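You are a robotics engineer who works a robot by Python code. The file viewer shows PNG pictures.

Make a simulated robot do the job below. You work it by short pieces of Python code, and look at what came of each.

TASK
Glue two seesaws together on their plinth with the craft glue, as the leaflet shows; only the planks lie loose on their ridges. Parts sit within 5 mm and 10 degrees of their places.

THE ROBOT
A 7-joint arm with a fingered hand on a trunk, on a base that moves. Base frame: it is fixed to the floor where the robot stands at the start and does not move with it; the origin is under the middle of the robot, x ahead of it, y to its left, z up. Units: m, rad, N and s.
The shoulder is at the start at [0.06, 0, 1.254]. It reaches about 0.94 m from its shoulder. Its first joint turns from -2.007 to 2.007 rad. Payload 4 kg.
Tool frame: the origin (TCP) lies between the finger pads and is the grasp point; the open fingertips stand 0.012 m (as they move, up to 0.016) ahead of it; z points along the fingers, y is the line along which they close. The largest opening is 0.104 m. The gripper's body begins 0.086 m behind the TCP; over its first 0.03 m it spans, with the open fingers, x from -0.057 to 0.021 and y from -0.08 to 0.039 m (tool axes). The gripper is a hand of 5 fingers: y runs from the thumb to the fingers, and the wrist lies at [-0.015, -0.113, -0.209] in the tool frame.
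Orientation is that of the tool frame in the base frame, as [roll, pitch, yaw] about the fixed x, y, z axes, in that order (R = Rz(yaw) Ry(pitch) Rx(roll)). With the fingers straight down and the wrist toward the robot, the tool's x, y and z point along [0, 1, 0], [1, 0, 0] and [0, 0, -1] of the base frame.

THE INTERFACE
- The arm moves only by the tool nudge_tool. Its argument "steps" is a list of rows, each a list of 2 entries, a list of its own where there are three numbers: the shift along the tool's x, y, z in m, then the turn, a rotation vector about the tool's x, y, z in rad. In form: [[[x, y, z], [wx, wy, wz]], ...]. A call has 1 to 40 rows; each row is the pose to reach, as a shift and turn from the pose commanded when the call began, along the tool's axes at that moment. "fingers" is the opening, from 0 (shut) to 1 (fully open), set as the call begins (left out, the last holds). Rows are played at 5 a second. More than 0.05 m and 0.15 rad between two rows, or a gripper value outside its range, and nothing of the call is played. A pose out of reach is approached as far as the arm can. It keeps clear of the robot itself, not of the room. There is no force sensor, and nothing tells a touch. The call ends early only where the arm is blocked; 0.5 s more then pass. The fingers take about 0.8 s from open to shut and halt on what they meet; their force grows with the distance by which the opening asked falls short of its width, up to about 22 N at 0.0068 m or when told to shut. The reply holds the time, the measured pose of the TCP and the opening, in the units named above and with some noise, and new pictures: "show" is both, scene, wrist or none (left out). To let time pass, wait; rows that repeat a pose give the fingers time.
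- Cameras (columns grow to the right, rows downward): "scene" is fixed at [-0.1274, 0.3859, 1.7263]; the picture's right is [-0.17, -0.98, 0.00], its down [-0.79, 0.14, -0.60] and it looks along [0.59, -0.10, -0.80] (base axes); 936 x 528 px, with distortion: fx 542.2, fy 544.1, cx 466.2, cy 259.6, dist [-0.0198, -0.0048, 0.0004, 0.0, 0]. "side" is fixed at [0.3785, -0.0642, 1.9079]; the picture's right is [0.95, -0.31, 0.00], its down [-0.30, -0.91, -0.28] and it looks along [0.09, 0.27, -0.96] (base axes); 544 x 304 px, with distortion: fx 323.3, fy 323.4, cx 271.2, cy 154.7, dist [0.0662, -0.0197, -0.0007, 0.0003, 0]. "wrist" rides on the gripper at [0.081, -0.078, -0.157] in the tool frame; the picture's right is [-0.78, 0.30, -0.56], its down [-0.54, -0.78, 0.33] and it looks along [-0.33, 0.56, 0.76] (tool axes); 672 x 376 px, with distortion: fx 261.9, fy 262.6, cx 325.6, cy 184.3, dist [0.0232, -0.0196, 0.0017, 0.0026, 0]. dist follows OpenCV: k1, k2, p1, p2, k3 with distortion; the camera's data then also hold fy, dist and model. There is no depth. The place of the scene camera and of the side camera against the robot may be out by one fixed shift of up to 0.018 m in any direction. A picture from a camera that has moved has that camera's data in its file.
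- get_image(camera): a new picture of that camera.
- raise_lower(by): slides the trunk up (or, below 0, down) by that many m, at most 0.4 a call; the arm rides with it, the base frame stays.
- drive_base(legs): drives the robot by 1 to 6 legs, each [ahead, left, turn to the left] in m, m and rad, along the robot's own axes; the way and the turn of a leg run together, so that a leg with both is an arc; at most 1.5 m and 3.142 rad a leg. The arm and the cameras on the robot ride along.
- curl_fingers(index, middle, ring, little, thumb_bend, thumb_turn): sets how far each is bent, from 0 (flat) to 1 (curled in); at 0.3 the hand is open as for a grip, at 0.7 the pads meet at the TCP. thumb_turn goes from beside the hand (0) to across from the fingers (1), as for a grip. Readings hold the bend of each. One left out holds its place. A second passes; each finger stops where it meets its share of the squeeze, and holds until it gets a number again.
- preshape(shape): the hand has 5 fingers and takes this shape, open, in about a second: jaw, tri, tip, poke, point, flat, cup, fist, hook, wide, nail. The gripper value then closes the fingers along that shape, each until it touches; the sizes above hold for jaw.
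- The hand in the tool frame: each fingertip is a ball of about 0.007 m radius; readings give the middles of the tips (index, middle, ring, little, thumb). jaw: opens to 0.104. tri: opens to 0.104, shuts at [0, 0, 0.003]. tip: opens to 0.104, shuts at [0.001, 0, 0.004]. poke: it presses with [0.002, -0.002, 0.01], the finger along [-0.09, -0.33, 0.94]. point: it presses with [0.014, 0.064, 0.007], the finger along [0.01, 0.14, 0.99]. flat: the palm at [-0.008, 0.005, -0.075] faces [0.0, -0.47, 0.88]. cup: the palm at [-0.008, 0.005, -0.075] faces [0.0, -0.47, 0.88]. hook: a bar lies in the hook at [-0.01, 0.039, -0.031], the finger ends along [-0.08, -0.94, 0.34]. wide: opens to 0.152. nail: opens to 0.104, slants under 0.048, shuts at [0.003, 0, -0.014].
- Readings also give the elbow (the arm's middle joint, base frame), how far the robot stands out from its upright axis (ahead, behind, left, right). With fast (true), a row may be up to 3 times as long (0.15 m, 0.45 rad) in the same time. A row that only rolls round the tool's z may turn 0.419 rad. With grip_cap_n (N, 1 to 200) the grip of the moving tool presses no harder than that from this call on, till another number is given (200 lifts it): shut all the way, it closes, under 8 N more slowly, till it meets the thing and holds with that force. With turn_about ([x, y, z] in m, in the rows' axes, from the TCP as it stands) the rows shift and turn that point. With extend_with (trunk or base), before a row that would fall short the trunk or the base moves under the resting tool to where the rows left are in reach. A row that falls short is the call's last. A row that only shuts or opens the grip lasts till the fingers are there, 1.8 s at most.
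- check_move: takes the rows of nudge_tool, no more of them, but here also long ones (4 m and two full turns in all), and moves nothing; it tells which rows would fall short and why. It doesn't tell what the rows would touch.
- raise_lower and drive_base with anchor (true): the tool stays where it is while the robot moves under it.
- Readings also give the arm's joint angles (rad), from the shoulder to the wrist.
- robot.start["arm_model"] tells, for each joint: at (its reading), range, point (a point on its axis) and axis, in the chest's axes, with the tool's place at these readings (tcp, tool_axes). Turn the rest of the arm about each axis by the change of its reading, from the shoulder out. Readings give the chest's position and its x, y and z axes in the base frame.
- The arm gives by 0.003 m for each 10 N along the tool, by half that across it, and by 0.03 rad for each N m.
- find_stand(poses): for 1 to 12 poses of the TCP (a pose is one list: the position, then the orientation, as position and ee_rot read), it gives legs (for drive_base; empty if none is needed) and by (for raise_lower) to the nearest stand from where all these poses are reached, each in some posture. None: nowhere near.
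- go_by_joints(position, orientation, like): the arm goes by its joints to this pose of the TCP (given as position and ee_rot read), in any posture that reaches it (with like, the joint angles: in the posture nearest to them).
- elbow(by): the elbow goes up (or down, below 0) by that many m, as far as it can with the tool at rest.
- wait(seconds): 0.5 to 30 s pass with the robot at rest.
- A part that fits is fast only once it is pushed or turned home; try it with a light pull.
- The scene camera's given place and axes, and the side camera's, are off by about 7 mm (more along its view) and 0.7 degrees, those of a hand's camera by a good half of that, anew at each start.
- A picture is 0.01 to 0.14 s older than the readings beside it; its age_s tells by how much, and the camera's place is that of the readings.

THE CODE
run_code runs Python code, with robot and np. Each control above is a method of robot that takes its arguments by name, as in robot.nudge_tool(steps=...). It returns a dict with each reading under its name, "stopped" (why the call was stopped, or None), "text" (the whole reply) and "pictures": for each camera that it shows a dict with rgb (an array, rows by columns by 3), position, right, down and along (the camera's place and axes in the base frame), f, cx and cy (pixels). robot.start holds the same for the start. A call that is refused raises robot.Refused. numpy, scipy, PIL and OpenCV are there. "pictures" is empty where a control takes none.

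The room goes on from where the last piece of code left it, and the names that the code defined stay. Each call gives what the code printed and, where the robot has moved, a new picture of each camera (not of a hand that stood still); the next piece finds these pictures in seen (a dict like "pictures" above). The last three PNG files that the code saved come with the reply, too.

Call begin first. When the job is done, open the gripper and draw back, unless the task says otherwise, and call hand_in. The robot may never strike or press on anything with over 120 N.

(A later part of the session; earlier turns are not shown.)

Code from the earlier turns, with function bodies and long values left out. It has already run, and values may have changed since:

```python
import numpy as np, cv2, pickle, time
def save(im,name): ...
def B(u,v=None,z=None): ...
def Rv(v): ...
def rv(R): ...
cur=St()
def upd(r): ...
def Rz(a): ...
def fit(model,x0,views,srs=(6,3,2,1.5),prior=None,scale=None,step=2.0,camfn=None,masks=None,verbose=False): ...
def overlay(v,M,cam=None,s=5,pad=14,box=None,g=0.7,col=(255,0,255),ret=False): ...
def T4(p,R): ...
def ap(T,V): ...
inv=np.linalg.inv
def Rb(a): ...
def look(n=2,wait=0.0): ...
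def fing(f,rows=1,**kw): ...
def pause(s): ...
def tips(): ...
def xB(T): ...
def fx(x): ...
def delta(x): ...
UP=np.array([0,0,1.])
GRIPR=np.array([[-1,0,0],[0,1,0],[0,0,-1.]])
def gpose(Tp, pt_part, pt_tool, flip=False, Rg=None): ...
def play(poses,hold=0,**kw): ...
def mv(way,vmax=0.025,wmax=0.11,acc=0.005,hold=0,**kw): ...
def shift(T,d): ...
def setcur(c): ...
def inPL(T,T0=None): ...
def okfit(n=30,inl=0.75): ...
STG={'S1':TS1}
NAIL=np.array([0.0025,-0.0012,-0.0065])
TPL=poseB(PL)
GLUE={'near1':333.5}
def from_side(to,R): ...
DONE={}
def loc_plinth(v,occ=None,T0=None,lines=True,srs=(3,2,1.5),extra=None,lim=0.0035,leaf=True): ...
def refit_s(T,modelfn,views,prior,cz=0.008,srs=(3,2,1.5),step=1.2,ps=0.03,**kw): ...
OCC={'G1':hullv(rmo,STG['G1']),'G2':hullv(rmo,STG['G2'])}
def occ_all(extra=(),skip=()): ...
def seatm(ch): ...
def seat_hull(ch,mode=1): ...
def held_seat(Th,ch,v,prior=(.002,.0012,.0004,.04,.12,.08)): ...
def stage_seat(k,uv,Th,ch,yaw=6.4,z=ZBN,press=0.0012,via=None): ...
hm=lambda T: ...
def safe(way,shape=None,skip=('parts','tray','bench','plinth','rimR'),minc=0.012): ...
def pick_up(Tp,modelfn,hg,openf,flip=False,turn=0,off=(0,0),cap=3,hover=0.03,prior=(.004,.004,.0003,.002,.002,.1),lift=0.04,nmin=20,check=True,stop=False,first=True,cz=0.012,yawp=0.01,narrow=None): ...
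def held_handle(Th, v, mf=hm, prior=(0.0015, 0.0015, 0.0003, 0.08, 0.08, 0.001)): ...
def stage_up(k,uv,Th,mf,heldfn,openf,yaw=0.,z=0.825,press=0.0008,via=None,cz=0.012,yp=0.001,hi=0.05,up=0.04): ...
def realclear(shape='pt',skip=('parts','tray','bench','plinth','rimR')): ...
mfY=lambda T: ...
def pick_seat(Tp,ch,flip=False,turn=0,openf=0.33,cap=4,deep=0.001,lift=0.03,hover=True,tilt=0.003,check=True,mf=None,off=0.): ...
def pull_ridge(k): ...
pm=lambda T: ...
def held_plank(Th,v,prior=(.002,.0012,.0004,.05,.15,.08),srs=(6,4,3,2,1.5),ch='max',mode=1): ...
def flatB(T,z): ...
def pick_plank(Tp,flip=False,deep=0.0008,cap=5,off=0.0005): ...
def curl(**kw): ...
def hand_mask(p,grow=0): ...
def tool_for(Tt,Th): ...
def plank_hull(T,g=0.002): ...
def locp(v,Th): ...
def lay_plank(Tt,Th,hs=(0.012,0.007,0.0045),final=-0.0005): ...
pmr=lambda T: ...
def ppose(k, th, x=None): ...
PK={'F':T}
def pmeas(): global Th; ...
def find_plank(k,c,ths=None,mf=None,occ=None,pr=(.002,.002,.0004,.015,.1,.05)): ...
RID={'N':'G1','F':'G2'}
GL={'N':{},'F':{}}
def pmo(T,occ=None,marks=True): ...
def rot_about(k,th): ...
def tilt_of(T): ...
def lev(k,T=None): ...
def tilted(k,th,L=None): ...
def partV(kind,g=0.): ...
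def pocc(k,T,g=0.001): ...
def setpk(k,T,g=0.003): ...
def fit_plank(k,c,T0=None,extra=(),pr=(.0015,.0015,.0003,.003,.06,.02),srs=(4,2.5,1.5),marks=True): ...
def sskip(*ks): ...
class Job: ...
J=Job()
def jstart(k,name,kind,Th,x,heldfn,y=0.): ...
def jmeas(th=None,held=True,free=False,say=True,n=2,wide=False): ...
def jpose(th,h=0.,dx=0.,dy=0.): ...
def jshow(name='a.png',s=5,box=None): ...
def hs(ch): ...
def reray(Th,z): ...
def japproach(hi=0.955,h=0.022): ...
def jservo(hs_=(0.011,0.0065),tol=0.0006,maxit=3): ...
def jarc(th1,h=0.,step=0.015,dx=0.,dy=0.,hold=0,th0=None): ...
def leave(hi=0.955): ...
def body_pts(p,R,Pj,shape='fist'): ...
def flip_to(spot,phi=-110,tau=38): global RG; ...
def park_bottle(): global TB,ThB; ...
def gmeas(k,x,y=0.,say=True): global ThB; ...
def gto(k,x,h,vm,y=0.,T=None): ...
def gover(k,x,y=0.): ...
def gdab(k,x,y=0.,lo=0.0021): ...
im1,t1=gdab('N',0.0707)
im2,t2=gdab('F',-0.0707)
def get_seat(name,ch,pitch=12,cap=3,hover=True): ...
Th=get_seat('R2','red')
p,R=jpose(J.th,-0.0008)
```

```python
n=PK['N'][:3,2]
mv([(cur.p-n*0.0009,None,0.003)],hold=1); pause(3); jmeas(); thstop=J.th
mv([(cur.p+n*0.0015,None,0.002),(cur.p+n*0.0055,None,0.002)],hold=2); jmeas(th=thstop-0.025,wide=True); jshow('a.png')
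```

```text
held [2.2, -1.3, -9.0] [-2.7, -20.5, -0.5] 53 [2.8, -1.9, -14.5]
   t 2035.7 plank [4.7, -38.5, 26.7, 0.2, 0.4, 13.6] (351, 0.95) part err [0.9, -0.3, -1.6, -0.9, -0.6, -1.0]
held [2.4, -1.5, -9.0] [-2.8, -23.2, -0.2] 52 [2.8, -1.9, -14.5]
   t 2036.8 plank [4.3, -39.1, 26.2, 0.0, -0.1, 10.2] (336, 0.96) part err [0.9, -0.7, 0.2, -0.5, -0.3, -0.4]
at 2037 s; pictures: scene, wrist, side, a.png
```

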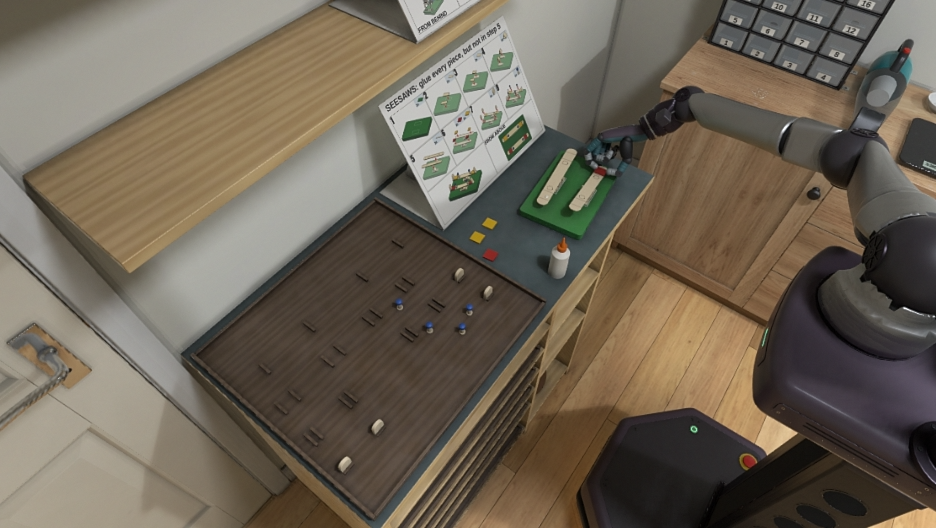

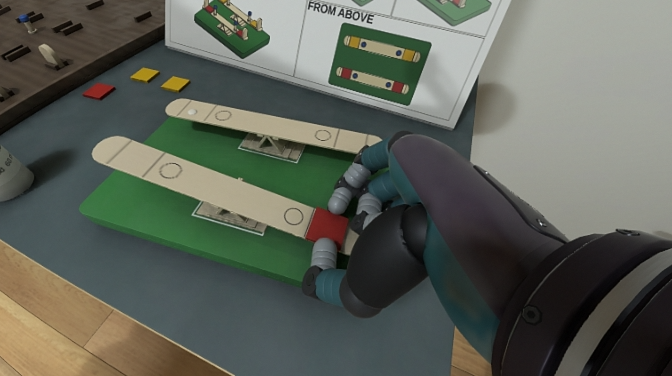

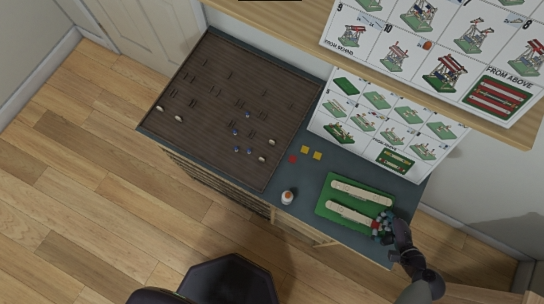

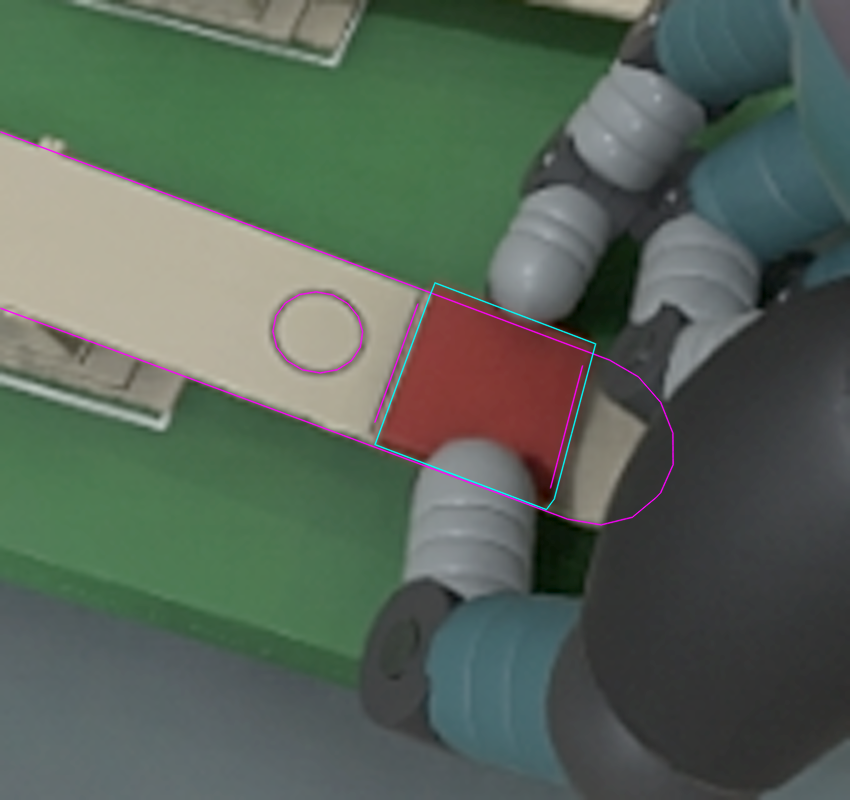

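```python
def jrelease(openf,up=0.03):
    rel=inv(PK[J.k])@J.c['T']@J.Th
    fing(openf); a=-cur.R[:,2]; n=PK[J.k][:3,2]; mv([(cur.p+n*0.012,None,0.005),(cur.p+n*up,None,0.01)])
    x=inPL(rel,np.eye(4)); GL[J.k][J.name]=(T4([x[0]/1000,x[1]/1000,J.rel[2,3]],Rz(x[3])),J.kind); setpk(J.k,PK[J.k]); J.vr=look(); return J.vr
mv([(cur.p-n*0.0042,None,0.002)],hold=1); jmeas(th=thstop-0.005)
vR2=jrelease(0.33); PKN_R2=PK['N'].copy()
way=leave()+[(B(0.42,0.56,0.96),Rb(96.4))]; safe(way,skip=sskip('N'),minc=0.004); mv(way,vmax=0.035,wmax=0.14)
Th=get_seat('Y1','yel',pitch=0,cap=4); print(cur.t)
```

```text
held [2.5, -1.5, -9.0] [-2.9, -23.6, -0.6] 54 [2.8, -1.9, -14.5]
   t 2037.9 plank [4.0, -39.2, 26.2, -0.0, -0.1, 13.5] (339, 0.97) part err [0.3, -0.8, 0.2, -0.8, -0.4, -4.0]
clear {'sF_plank': 0.053} err 0.0001 jm [0.64 0.87 1.03 0.72 1.44 0.82 2.35] q [ 1.01  1.28  1.03  1.46 -1.43  0.46  0.36]
clear {'leaflet': 0.034, 'bottle': 0.074, 'sF_plank': 0.055} err 0.0 jm [1.   1.18 1.53 1.2  0.99 1.51 2.12] q [ 0.65  1.52  0.88  1.24 -1.87  0.4   0.89]
hover [0.3008, 0.61, 0.8235, 6.5, 0.1, 0.1] 75 0.2
down [ 0.8 -0.7  1.6]
w 0.022 0.0209 [[3.5, 17.2, -13.5], [2.0, -19.0, -14.7]]
held [ 1.9 -0.9 -8.8] [-0.1 -4.8  0.9] 77 0.07 1.0 s -0.011 mid [  2.8  -0.9 -14.1]
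2055.3
at 2055 s; pictures: scene, wrist, side
```

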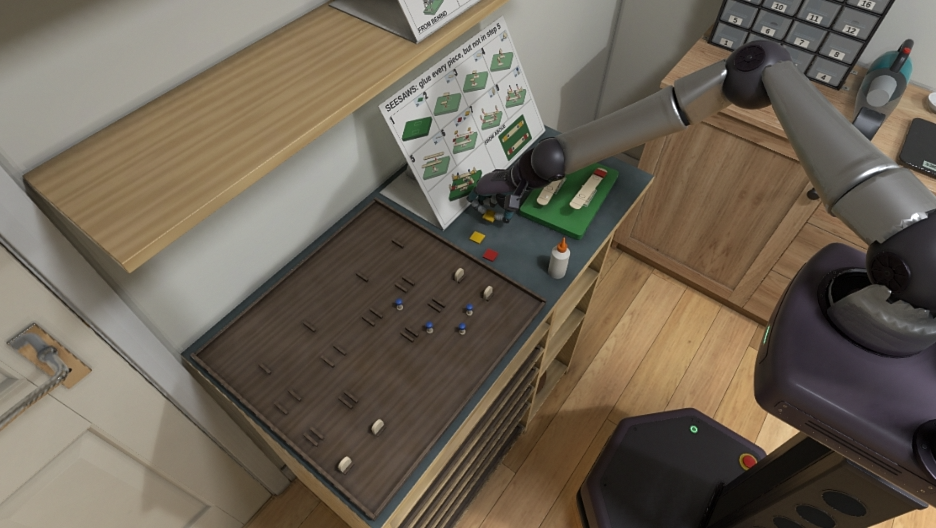

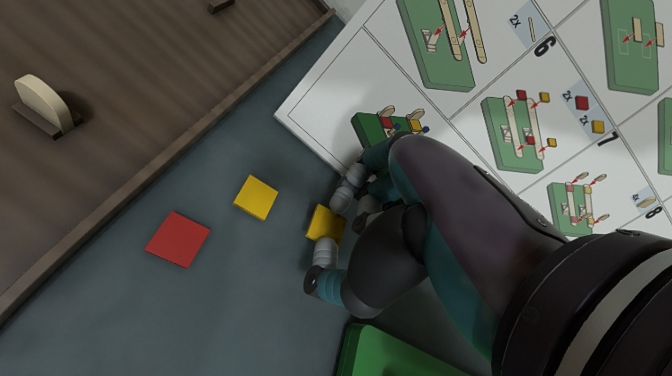

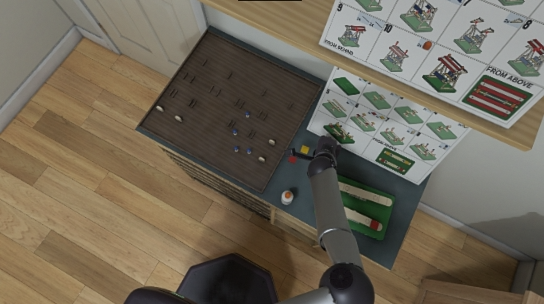

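```python
jstart('F','Y1','seat',Th,-0.0707,hs('yel'))
japproach(hi=0.93); jservo()
J.th0=J.th
p,R=jpose(J.th-0.025); mv([(jpose(J.th,0.001)[0],jpose(J.th)[1],0.003),(p,R,0.003)],hold=1); t0=cur.t; jmeas(th=J.th-0.02); jshow('a.png')
```

```text
clear {'leaflet': 0.052, 'sN_plank': 0.018} err 0.0 jm [0.88 1.25 1.52 1.16 1.05 1.53 2.14] q [ 1.04  1.45  0.98  1.45 -1.47  0.36  0.3 ]
held [2.5, -1.1, -8.8] [1.7, -9.6, 1.3] 75 [2.8, -0.9, -14.1]
   t 2060.1 plank [1.9, 37.4, 26.3, 2.8, 0.0, 0.0] (94, 0.94) part err [0.0, -0.8, 23.4, 0.5, 1.8, -4.9]
held [2.5, -1.1, -8.8] [2.0, -10.7, 1.4] 76 [2.8, -0.9, -14.1]
   t 2061.5 plank [1.7, 37.5, 26.1, 3.5, 0.0, 1.6] (48, 0.98) part err [0.2, 0.6, 8.6, -0.4, 0.4, -2.8]
held [2.6, -1.1, -8.8] [2.0, -11.4, 1.1] 76 [2.8, -0.9, -14.1]
   t 2062.8 plank [1.9, 37.4, 26.2, 3.7, 0.1, 2.2] (31, 1.0) part err [-0.5, 0.2, 5.0, -0.8, -0.0, -1.3]
held [2.6, -1.1, -8.8] [2.4, -11.4, 1.4] 76 [2.8, -0.9, -14.1]
   t 2064.0 plank [1.6, 37.5, 26.2, 4.0, 0.1, 2.8] (27, 0.96) part err [-0.6, 1.3, -2.9, 0.0, 0.5, -1.9]
at 2064 s; pictures: scene, wrist, side, a.png
```

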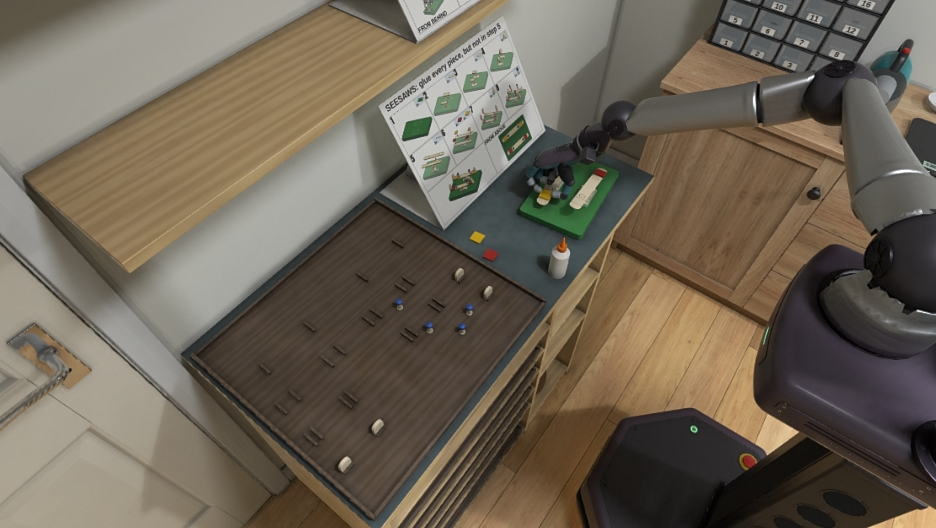

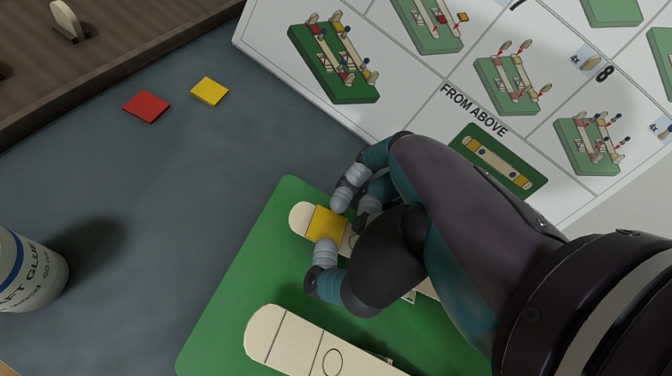

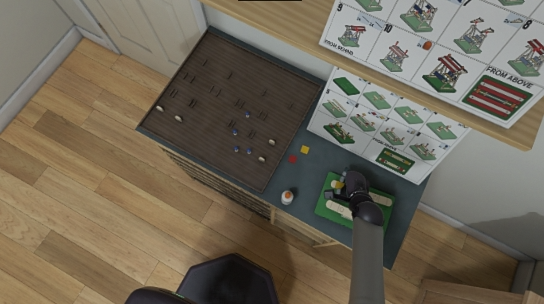

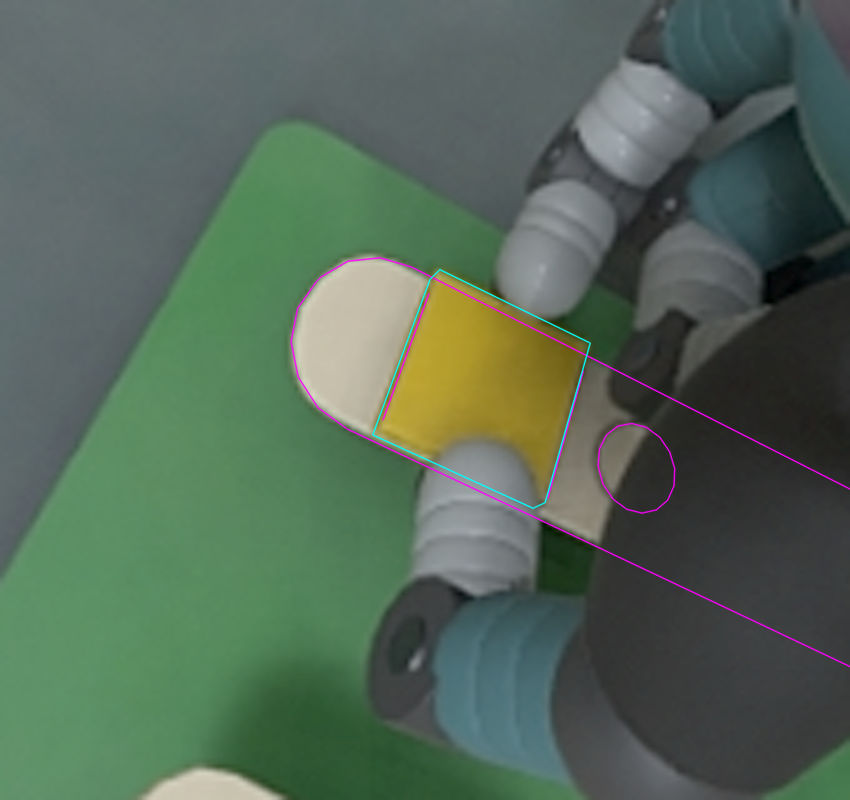

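```python
LF=shift(TPL,[0.0021,0.0377,0.0261])@T4([0,0,0],Rz(2.95))
def fit_tilt(k,c,L,th,extra=(),pr=(0.06,0.0004,0.0004,0.002),srs=(4,2.5,1.5),marks=True):
    o='F' if k=='N' else 'N'; occ=pocc(k,tilted(k,th,L))+list(extra)+(([plank_hull(PK[o],0.001)]+pocc(o,PK[o])) if k=='F' else [])
    mk=lambda x:tilted(k,x[0],L@T4([x[1],x[2],0],Rv([0,0,x[3]])))
    x=fit(lambda x:pmo(mk(x),occ,marks),[th,0,0,0],[c],srs=srs,prior=list(pr),step=1.5,scale=[0.01,0.001,0.001,0.01]); fit_tilt.x=x; return mk(x)
c=J.c; hull=ap(c['T']@J.Th,partV('seat',0.0015))
T=fit_tilt('F',c,LF,0.0,[hull]); print(inPL(T),fit.n,fit.med,np.round(fit.sd*[57,1000,1000,57],2),'part err',inPL(c['T']@J.Th,T@J.rel),'part',inPL(c['T']@J.Th))
print(np.round(loc_plinth.d*1000,1))
save(overlay(c,pmo(T)+[dict(V=ap(c['T']@J.Th,partV(J.kind)),idx='hull',col=(0,255,255))],s=5,box=(270,170,460,330)),'a.png')
```

```text
[2.0, 37.6, 26.1, 3.0, 0.0, 0.6] 27 0.31573163669197846 [0.46 0.15 0.25 0.11] part err [-0.9, -0.1, -0.1, 1.0, 0.5, 0.4] part [-69.4, 33.8, 30.7, 4.0, 0.5, 0.9]
[-0.7  1.6 -0.6]
at 2064 s; pictures: a.png
```

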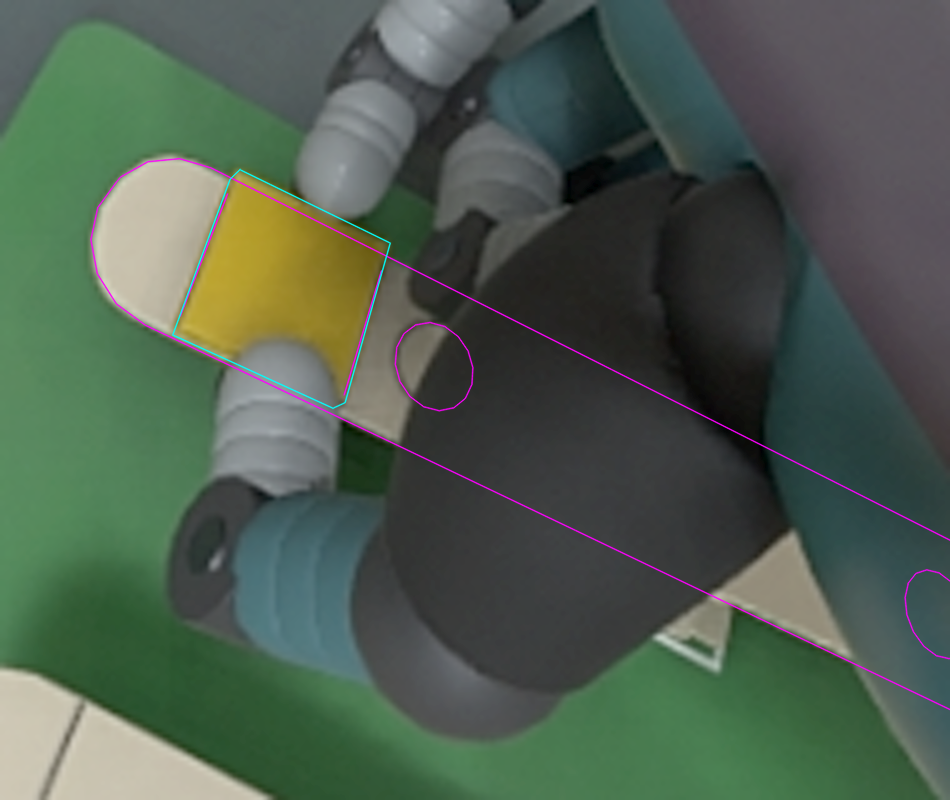

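```python
def jmeas(th=None,held=True,free=False,say=True,n=2,wide=False):
    k=J.k; v=look(n)
    if held:
        Th=J.heldfn(J.Th,v)
        if fit.n>=12 and fit.inl>0.6: J.Th=Th
        else: print('   (held fit poor, kept)')
    th=J.th if th is None else th
    hull=ap(v['T']@J.Th,partV(J.kind,0.0015)); G=tilted(k,th,J.L)
    OCC['P'+k]=plank_hull(G,0.005)
    for n_,(Tr,kind) in GL[k].items(): OCC[n_]=ap(G@Tr,partV(kind,0.005))
    c=loc_plinth(v,occ=occ_all([hull])); okfit(30,0.6); setcur(c); srs=(7,4,2.5,1.5) if wide else (4,2.5,1.5)
    if J.s>0: T=fit_plank(k,c,G,extra=[hull],srs=srs)
    elif free: T=fit_tilt(k,c,J.L,th,[hull],pr=(0.001,0.0006,0.0005,0.003),srs=srs)
    else: T=fit_tilt(k,c,J.L,th,[hull],srs=srs)
    J.n=(fit.n,round(fit.inl,2)); okfit(12,0.5); setpk(k,T); J.th=tilt_of(T); J.c=c
    J.e=inv(T@J.rel)@c['T']@J.Th; J.err=inPL(c['T']@J.Th,T@J.rel)
    if free and J.s>0: J.L=lev(k)
    if say: print('   t %.1f'%cur.t,'plank',inPL(T),J.n,'part err',J.err)
    return c
J.L=LF; J.th=0; setpk('F',LF)
p,R=jpose(-0.03,dx=-0.0003); mv([(p,R,0.002)],hold=1); t0=cur.t; jmeas(th=-0.025); im1=overlay(J.c,pmo(PK['F']),s=5,box=(270,170,400,290))
pause(4); jmeas(); J.thc=-0.03
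jarc(0.055,step=0.02,hold=2); jmeas(th=0.025,wide=True); im2=overlay(J.c,pmo(PK['F']),s=5,box=(270,170,400,290)); save(np.hstack([im1,im2]),'a.png')
```

```text
held [2.7, -1.2, -8.8] [3.1, -12.3, 1.0] 78 [2.8, -0.9, -14.1]
   t 2065.9 plank [1.4, 37.9, 26.1, 2.9, 0.0, 0.4] (27, 0.96) part err [0.9, -1.1, -1.9, -0.3, 0.4, -3.1]
held [2.6, -1.2, -8.8] [2.9, -13.0, 0.5] 76 [2.8, -0.9, -14.1]
   t 2070.0 plank [1.4, 37.9, 26.1, 2.9, 0.0, 0.2] (28, 0.96) part err [0.9, -1.2, -1.8, -0.7, 0.1, -3.6]
clear {'sN_plank': 0.007} err 0.0 jm [0.85 1.06 1.38 1.26 1.62 1.42 2.91] q [ 1.1   1.65  1.18  1.29 -1.18  0.58 -0.09]
held [2.9, -1.3, -8.7] [2.5, -15.5, 0.3] 80 [2.8, -0.9, -14.1]
   t 2071.5 plank [1.6, 38.0, 26.3, 2.9, 0.2, 5.5] (26, 1.0) part err [0.7, -0.0, -3.4, -0.2, -0.4, -4.8]
at 2072 s; pictures: scene, wrist, side, a.png
```

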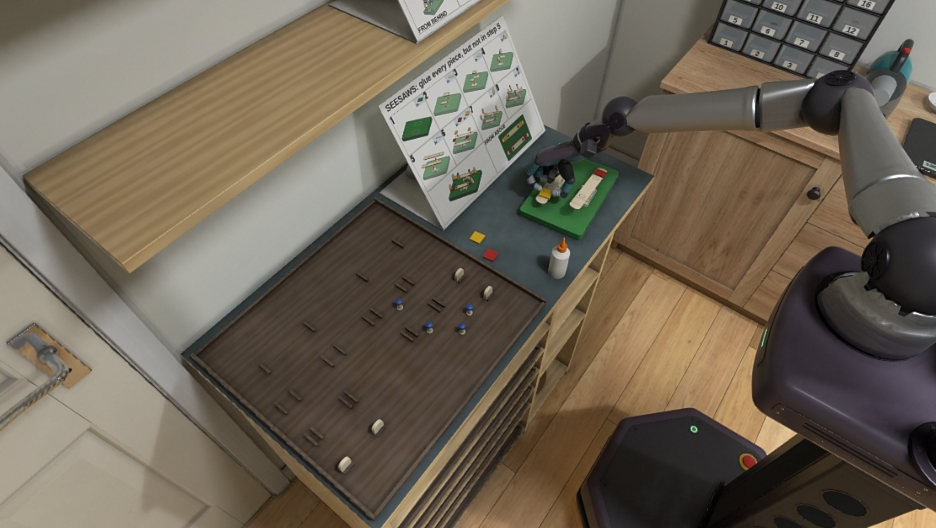

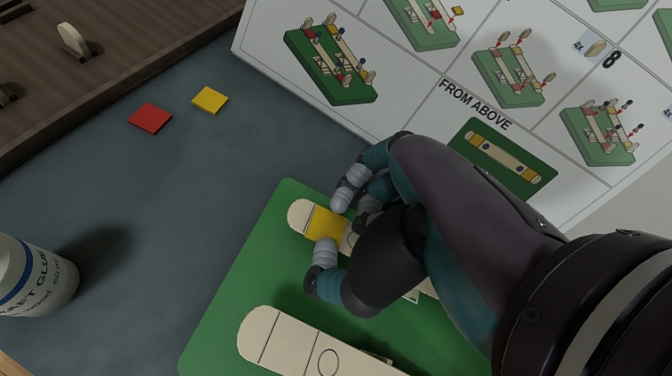

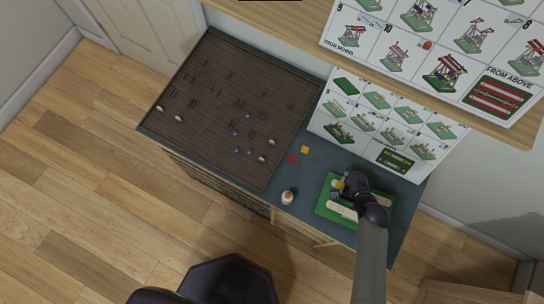

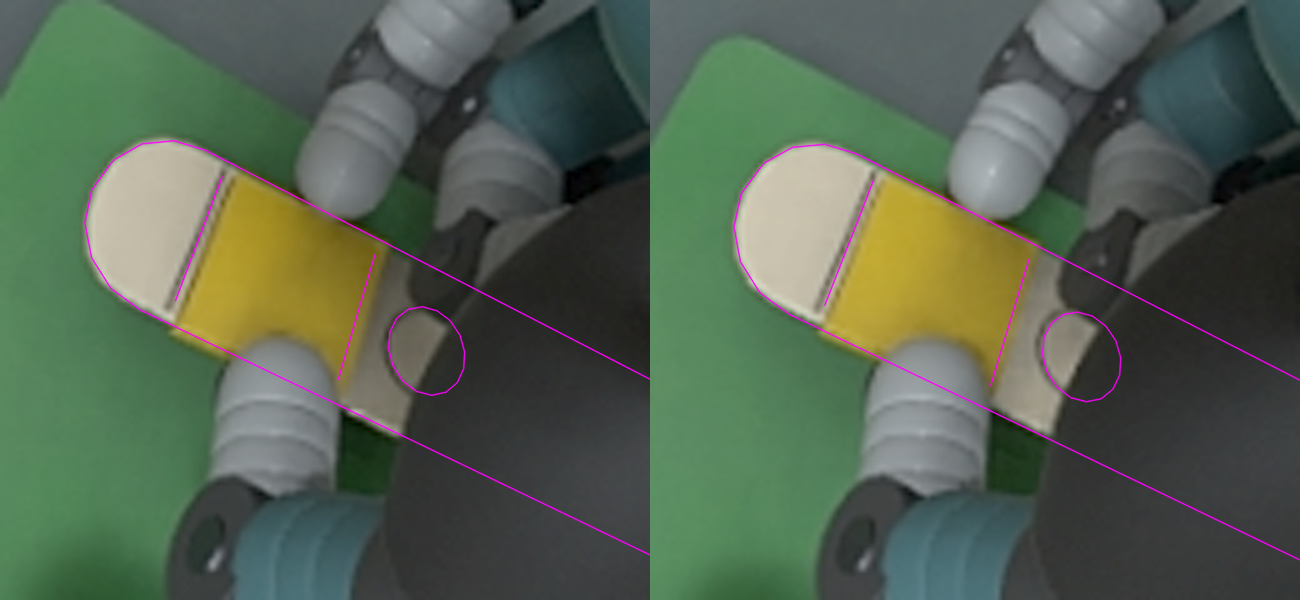

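```python
J.thc=0.055
def jarc_rigid(dth,step=0.02,hold=1,check=True):
    # turn the hand about the ridge, from where it is
    T0=T4(cur.p,cur.R); Tr=DONE[RID[J.k]]; P=ap(Tr,[[0,0,0.020]])[0]; m=max(2,int(np.ceil(abs(dth)/step))); s=np.arange(1,m+1)/m; s=0.5*s+0.5*(0.5-0.5*np.cos(np.pi*s)); poses=[]
    for a in s:
        Rw=Rv(Tr[:3,1]*dth*a); T=T4(P-Rw@P,Rw)@T0; poses.append((T[:3,3],T[:3,:3]))
    if check: safe(poses[1::3]+poses[-1:],skip=sskip(J.k),minc=0.0)
    play(poses,hold=hold)
def part_tilt():
    # plank tilt from the height of the held part's base
    P=ap(inv(TPL)@T4(cur.p,cur.R)@J.Th,[[0,0,-J.rel[2,3]]])[0]; xr=inPL(DONE[RID[J.k]])[0]/1000
    return float(np.arctan2(-(P[2]-0.0261)*J.s,abs(P[0]-xr)))
print(np.degrees(part_tilt()))
jarc_rigid(np.radians(-12.3)-part_tilt()); v=look(); print(np.degrees(part_tilt()))
fing(0.33); setpk('F',tilted('F',np.radians(-13.5),LF)); n=PK['F'][:3,2]; mv([(cur.p+n*0.012,None,0.005),(cur.p+n*0.03,None,0.01)])
GL['F']['Y1']=(T4([-0.0705,-0.002,0.004],np.eye(3)),'seat'); setpk('F',PK['F'],0.005)
PV1=(ap(TPL,[[0.075,0.03,0.10]])[0],Rb(96.4))
way=[(cur.p+UP*0.07,None),PV1]; safe(way,skip=sskip('F'),minc=0.003); mv(way); v=look(3); c=loc_plinth(v,occ=occ_all()); print(np.round(loc_plinth.d*1000,1))
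CH={'R':'red','Y':'yel'}
def fit_glued(k,n,views,pr=None):
    Tr,kind=GL[k][n]; T=PK[k]@Tr; others=[ap(PK[kk]@t,partV(kd,0.0005)) for kk in'NF' for m,(t,kd) in GL[kk].items() if m!=n and np.linalg.norm((PK[kk]@t)[:3,3]+(PK[kk]@t)[:3,2]*(0.012 if kd!='seat' else 0)-views[0]['position'])<np.linalg.norm(T[:3,3]+T[:3,2]*(0.012 if kind!='seat' else 0)-views[0]['position'])]
    if kind=='seat': mf=lambda T:[dict(seat_hull(CH[n[0]])(T)[0],occ=others)]; cz=-0.002; pr=pr or [.002,.002,.0002,.02,.02,.08]
    T=refit_s(T,mf,views,pr,cz=cz,srs=(4,2.5,1.5),ps=0.02); rel=inv(PK[k])@T; print('  ',n,inPL(rel,np.eye(4)),fit.n,round(fit.inl,2)); return rel
for k in'NF':
    T=fit_plank(k,c,pr=(.003,.002,.0003,.003,.06,.04),srs=(7,4,2.5,1.5)); print(k,inPL(T),fit.n,fit.inl); setpk(k,T)
    for n_ in GL[k]: GL[k][n_]=(fit_glued(k,n_,[c]),GL[k][n_][1])
def model_all(): return sum([pmo(PK[k])+[dict(V=ap(PK[k]@t,partV(kd)),idx='hull',col=(0,255,255)) for t,kd in GL[k].values()] for k in'NF'],[])
save(overlay(c,model_all(),s=5),'a.png')
```

```text
2.822454003633691
clear {'bottle': 0.066, 'sN_plank': 0.006} err 0.0001 jm [0.86 1.07 1.41 1.25 1.33 1.45 2.6 ] q [ 0.94  1.44  0.88  1.4  -1.53  0.35  0.4 ]
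-12.333417705479585
clear {'sN_plank': 0.032} err 0.0 jm [0.78 1.23 1.39 1.14 1.39 1.4  2.62] q [ 1.18  1.47  1.18  1.22 -1.21  0.6  -0.2 ]
[-0.5  1.2  1. ]
N [4.5, -38.8, 26.8, 0.2, -0.0, 14.1] 389 0.9048843187660668
   R2 [71.5, -1.3, 4.0, -0.9, -0.0, 3.7] 94 1.0
F [1.2, 37.4, 26.7, 1.0, 0.2, -14.0] 295 0.9898305084745763
   Y1 [-71.6, -1.8, 4.0, -0.4, 1.0, -4.5] 96 0.98
at 2082 s; pictures: scene, wrist, side, a.png
```

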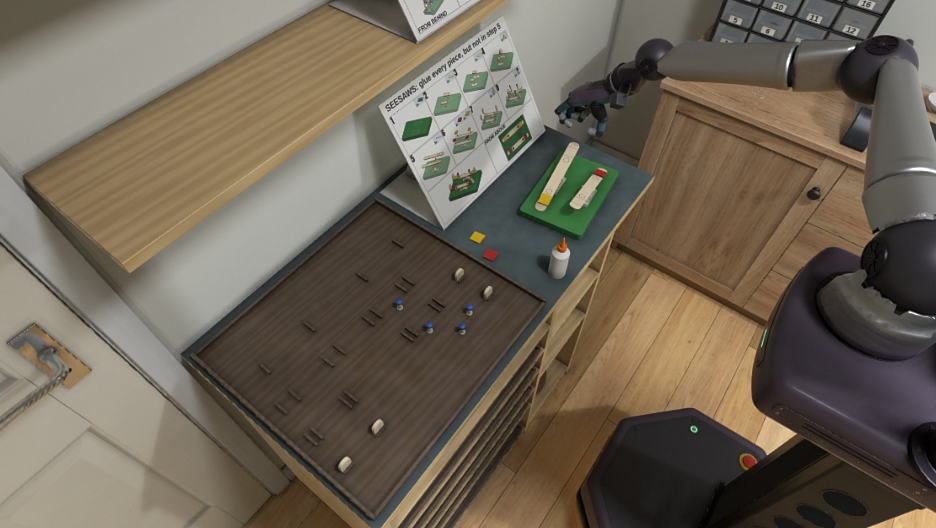

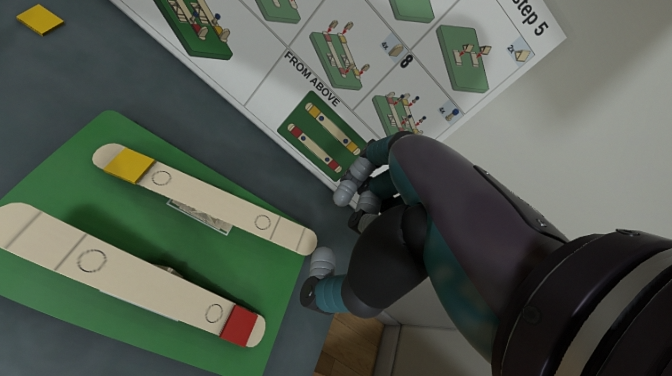

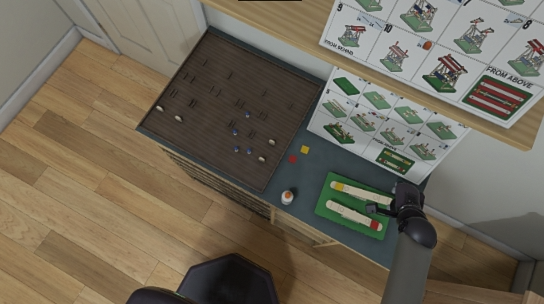

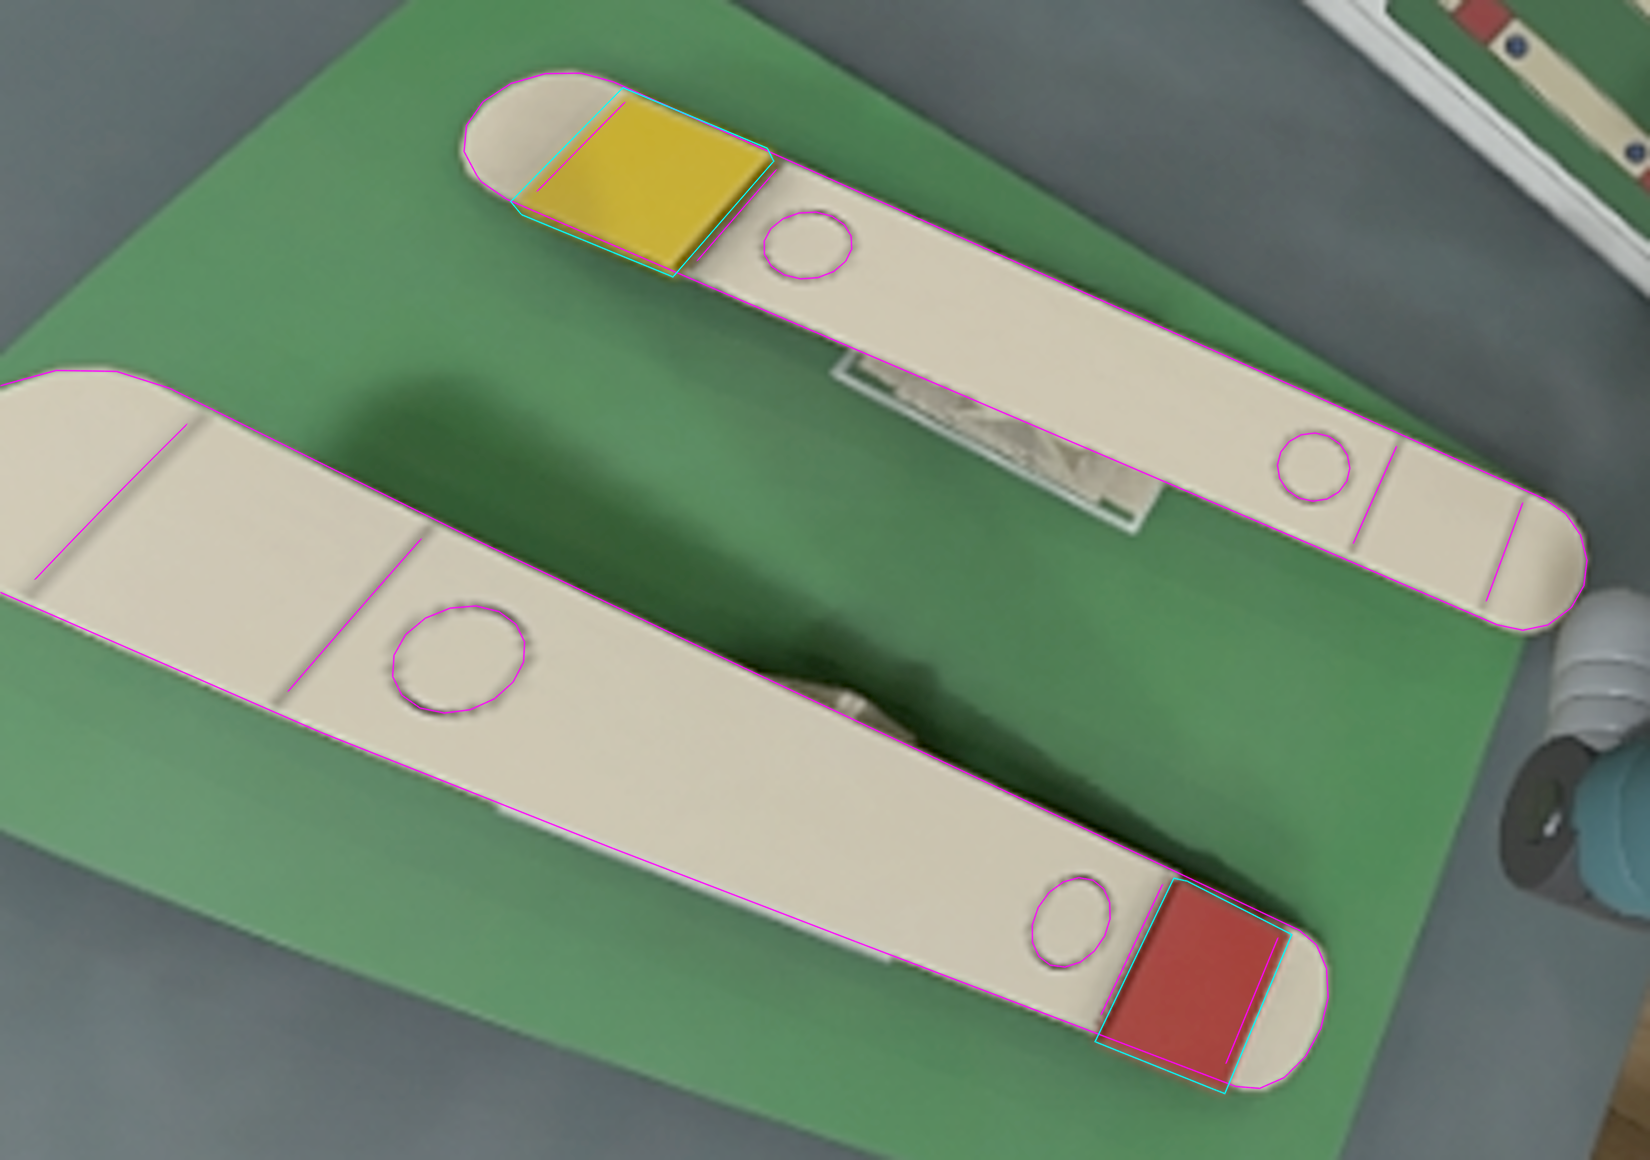

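```python
for k in'NF':
    for n_,(t,kd) in GL[k].items(): x=inPL(t,np.eye(4)); GL[k][n_]=(T4([x[0]/1000,x[1]/1000,0.004],Rz(x[3])),kd)
    setpk(k,PK[k])
Ts=PK['N']@GL['N']['R2'][0]; p,R=gpose(Ts,[0,0,-0.0024],NAIL); n=Ts[:3,2]
way=[(p+n*0.06,R),(p+n*0.018,R,0.012)]; safe(way,skip=sskip('N'),minc=0.004); mv(way,fingers=0.34); c=loc_plinth(look(),occ=occ_all()); setcur(c)
setpk('N',fit_plank('N',c)); Ts=PK['N']@GL['N']['R2'][0]; p,R=gpose(Ts,[0,0,-0.0024],NAIL); print(inPL(PK['N']))
mv([(p+n*0.006,R,0.006)]); c=loc_plinth(look(),occ=occ_all()); setcur(c); mv([(p,R,0.003)],hold=1); c=loc_plinth(look(),occ=occ_all()); setcur(c); print('nail plane over plank',np.round(ap(inv(PK['N'])@c['T'],[NAIL])[0]*1000,1))
fing(0,grip_cap_n=2); Th=inv(c['T'])@Ts; relR2=GL['N'].pop('R2'); OCC.pop('R2')
jstart('N','R2','seat',Th,relR2[0][0,3],hs('red'),y=relR2[0][1,3]); jmeas(); im1=overlay(J.c,pmo(PK['N']),s=5,box=(250,170,380,290))
jarc_rigid(np.radians(-3.5)-J.th); jmeas(th=np.radians(-2),wide=True); im2=overlay(J.c,pmo(PK['N']),s=5,box=(250,170,380,290)); save(np.hstack([im1,im2]),'a.png')
```

```text
clear {'sF_plank': 0.016} err 0.0001 jm [0.59 1.   1.28 1.14 1.73 1.25 2.52] q [ 1.35  1.71  1.26  1.17 -1.04  0.7  -0.48]
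[4.7, -38.9, 26.3, 0.1, 0.0, 13.6]
nail plane over plank [71.8 -2.1  0.7]
held [3.5, -2.4, -9.8] [0.8, 1.0, 0.6] 71 [3.3, -2.1, -13.6]
   t 2088.0 plank [4.3, -40.6, 26.2, 0.0, -0.0, 13.9] (407, 0.94) part err [-0.2, 0.0, 0.1, -0.2, 0.9, 1.0]
clear {'sF_plank': 0.014} err 0.0001 jm [0.61 0.97 1.34 1.14 1.48 1.36 2.52] q [ 1.27  1.47  0.95  1.4  -1.38  0.33 -0.05]
held [3.8, -2.9, -9.8] [2.3, 6.6, 1.0] 66 [3.4, -1.2, -13.4]
   t 2091.6 plank [4.1, -38.8, 27.2, -0.2, 0.2, -0.9] (420, 0.93) part err [-0.6, -1.4, 2.2, 0.5, 2.3, 3.9]
at 2092 s; pictures: scene, wrist, side, a.png
```

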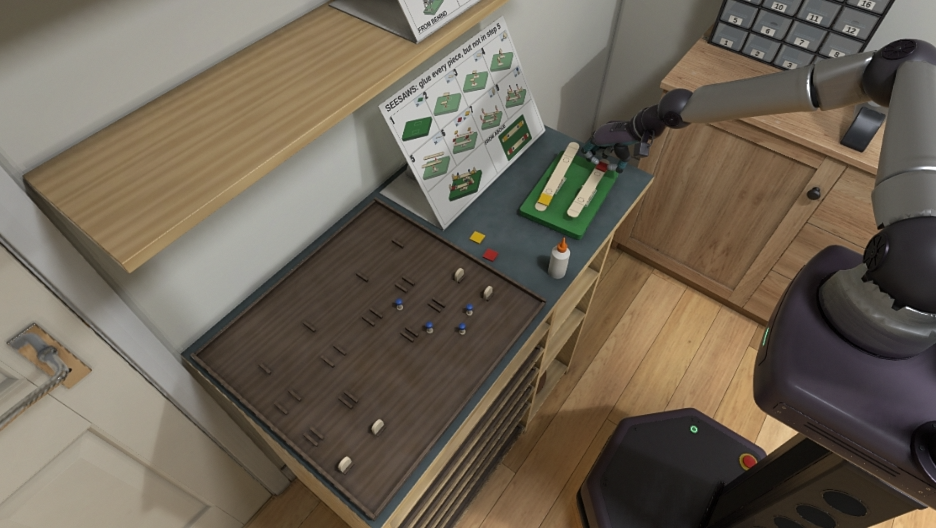

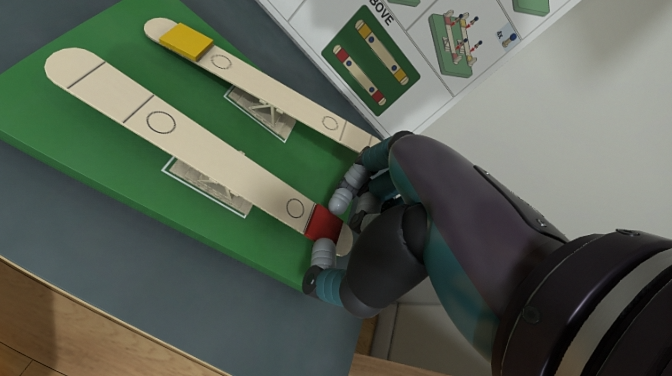

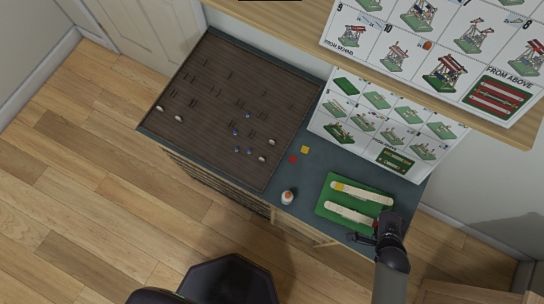

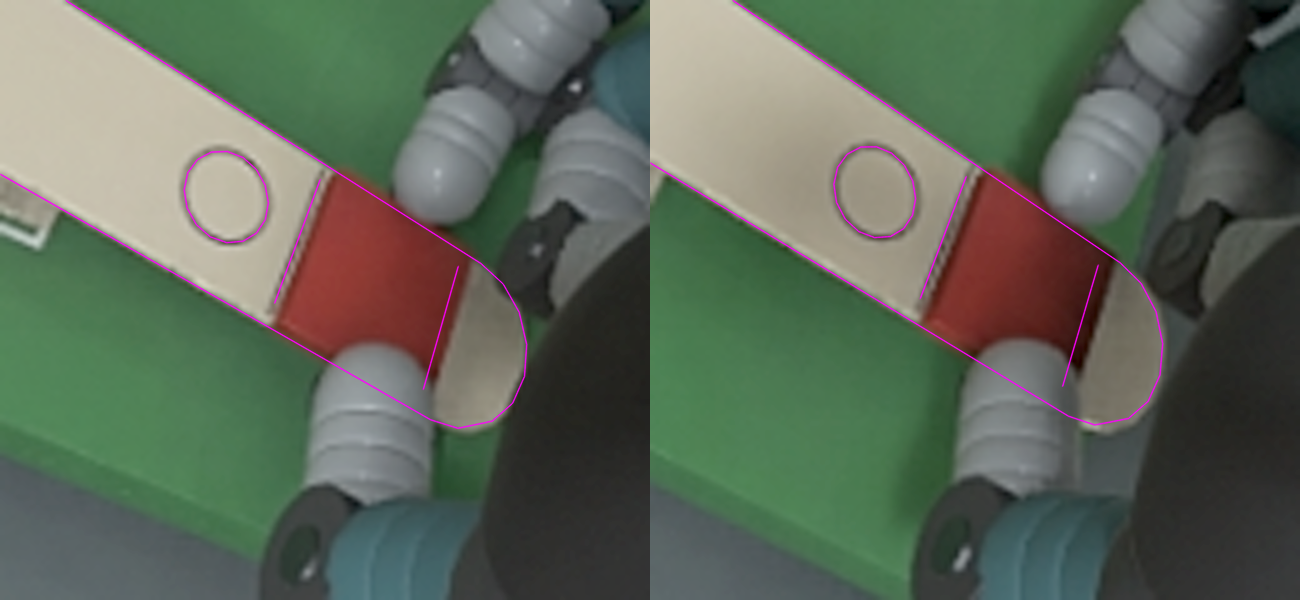

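```python
mv([(cur.p+TPL[:3,1]*0.001,None,0.003)])
jarc_rigid(np.radians(14.5)); jmeas(th=np.radians(12),wide=True,held=False)
if J.th<np.radians(12.3): jarc_rigid(np.radians(12.9)-J.th); jmeas(th=np.radians(13),held=False)
fing(0.34); n=PK['N'][:3,2]; mv([(cur.p+n*0.012,None,0.005),(cur.p+n*0.03,None,0.01)])
GL['N']['R2']=relR2; setpk('N',PK['N'])
def survey(pose=None,parts=True):
    P,R=pose or PV1; way=[(np.r_[cur.p[:2],max(cur.p[2]+0.001,P[2])],None),(P,R)]; safe(way,minc=0.002); mv(way); v=look(3); c=loc_plinth(v,occ=occ_all()); setcur(c); print('fix',np.round(loc_plinth.d*1000,1))
    for k in'NF':
        T=fit_plank(k,c,pr=(.003,.002,.0003,.003,.06,.04),srs=(7,4,2.5,1.5)); print(k,inPL(T),fit.n,round(fit.inl,2)); okfit(100,0.8); setpk(k,T)
    return c
PV1=(ap(TPL,[[0.06,0.02,0.105]])[0],Rb(96.4))
c=survey(); save(overlay(c,model_all(),s=4),'a.png')
```

```text
clear {'sF_plank': 0.013} err 0.0 jm [0.62 0.99 1.36 1.16 1.53 1.39 2.55] q [ 1.34  1.71  1.2   1.2  -1.09  0.61 -0.45]
   t 2095.1 plank [5.0, -38.0, 26.3, -0.2, -0.2, 12.9] (418, 0.96) part err [-0.5, -1.1, 1.9, 0.5, 2.3, 4.5]
clear {'sF_plank': 0.034, 'sN_plank': 0.057, 'sN_R2': 0.053} err 0.0 jm [0.58 1.09 1.29 1.21 1.65 1.28 2.59] q [ 1.2   1.42  1.14  1.31 -1.21  0.56 -0.13]
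fix [ 0.1 -0.6  0.5]
N [4.8, -38.3, 26.8, -0.3, -0.2, 14.0] 379 0.84
F [0.9, 37.3, 26.7, 1.0, 0.2, -14.0] 273 0.99
at 2101 s; pictures: scene, wrist, side, a.png
```

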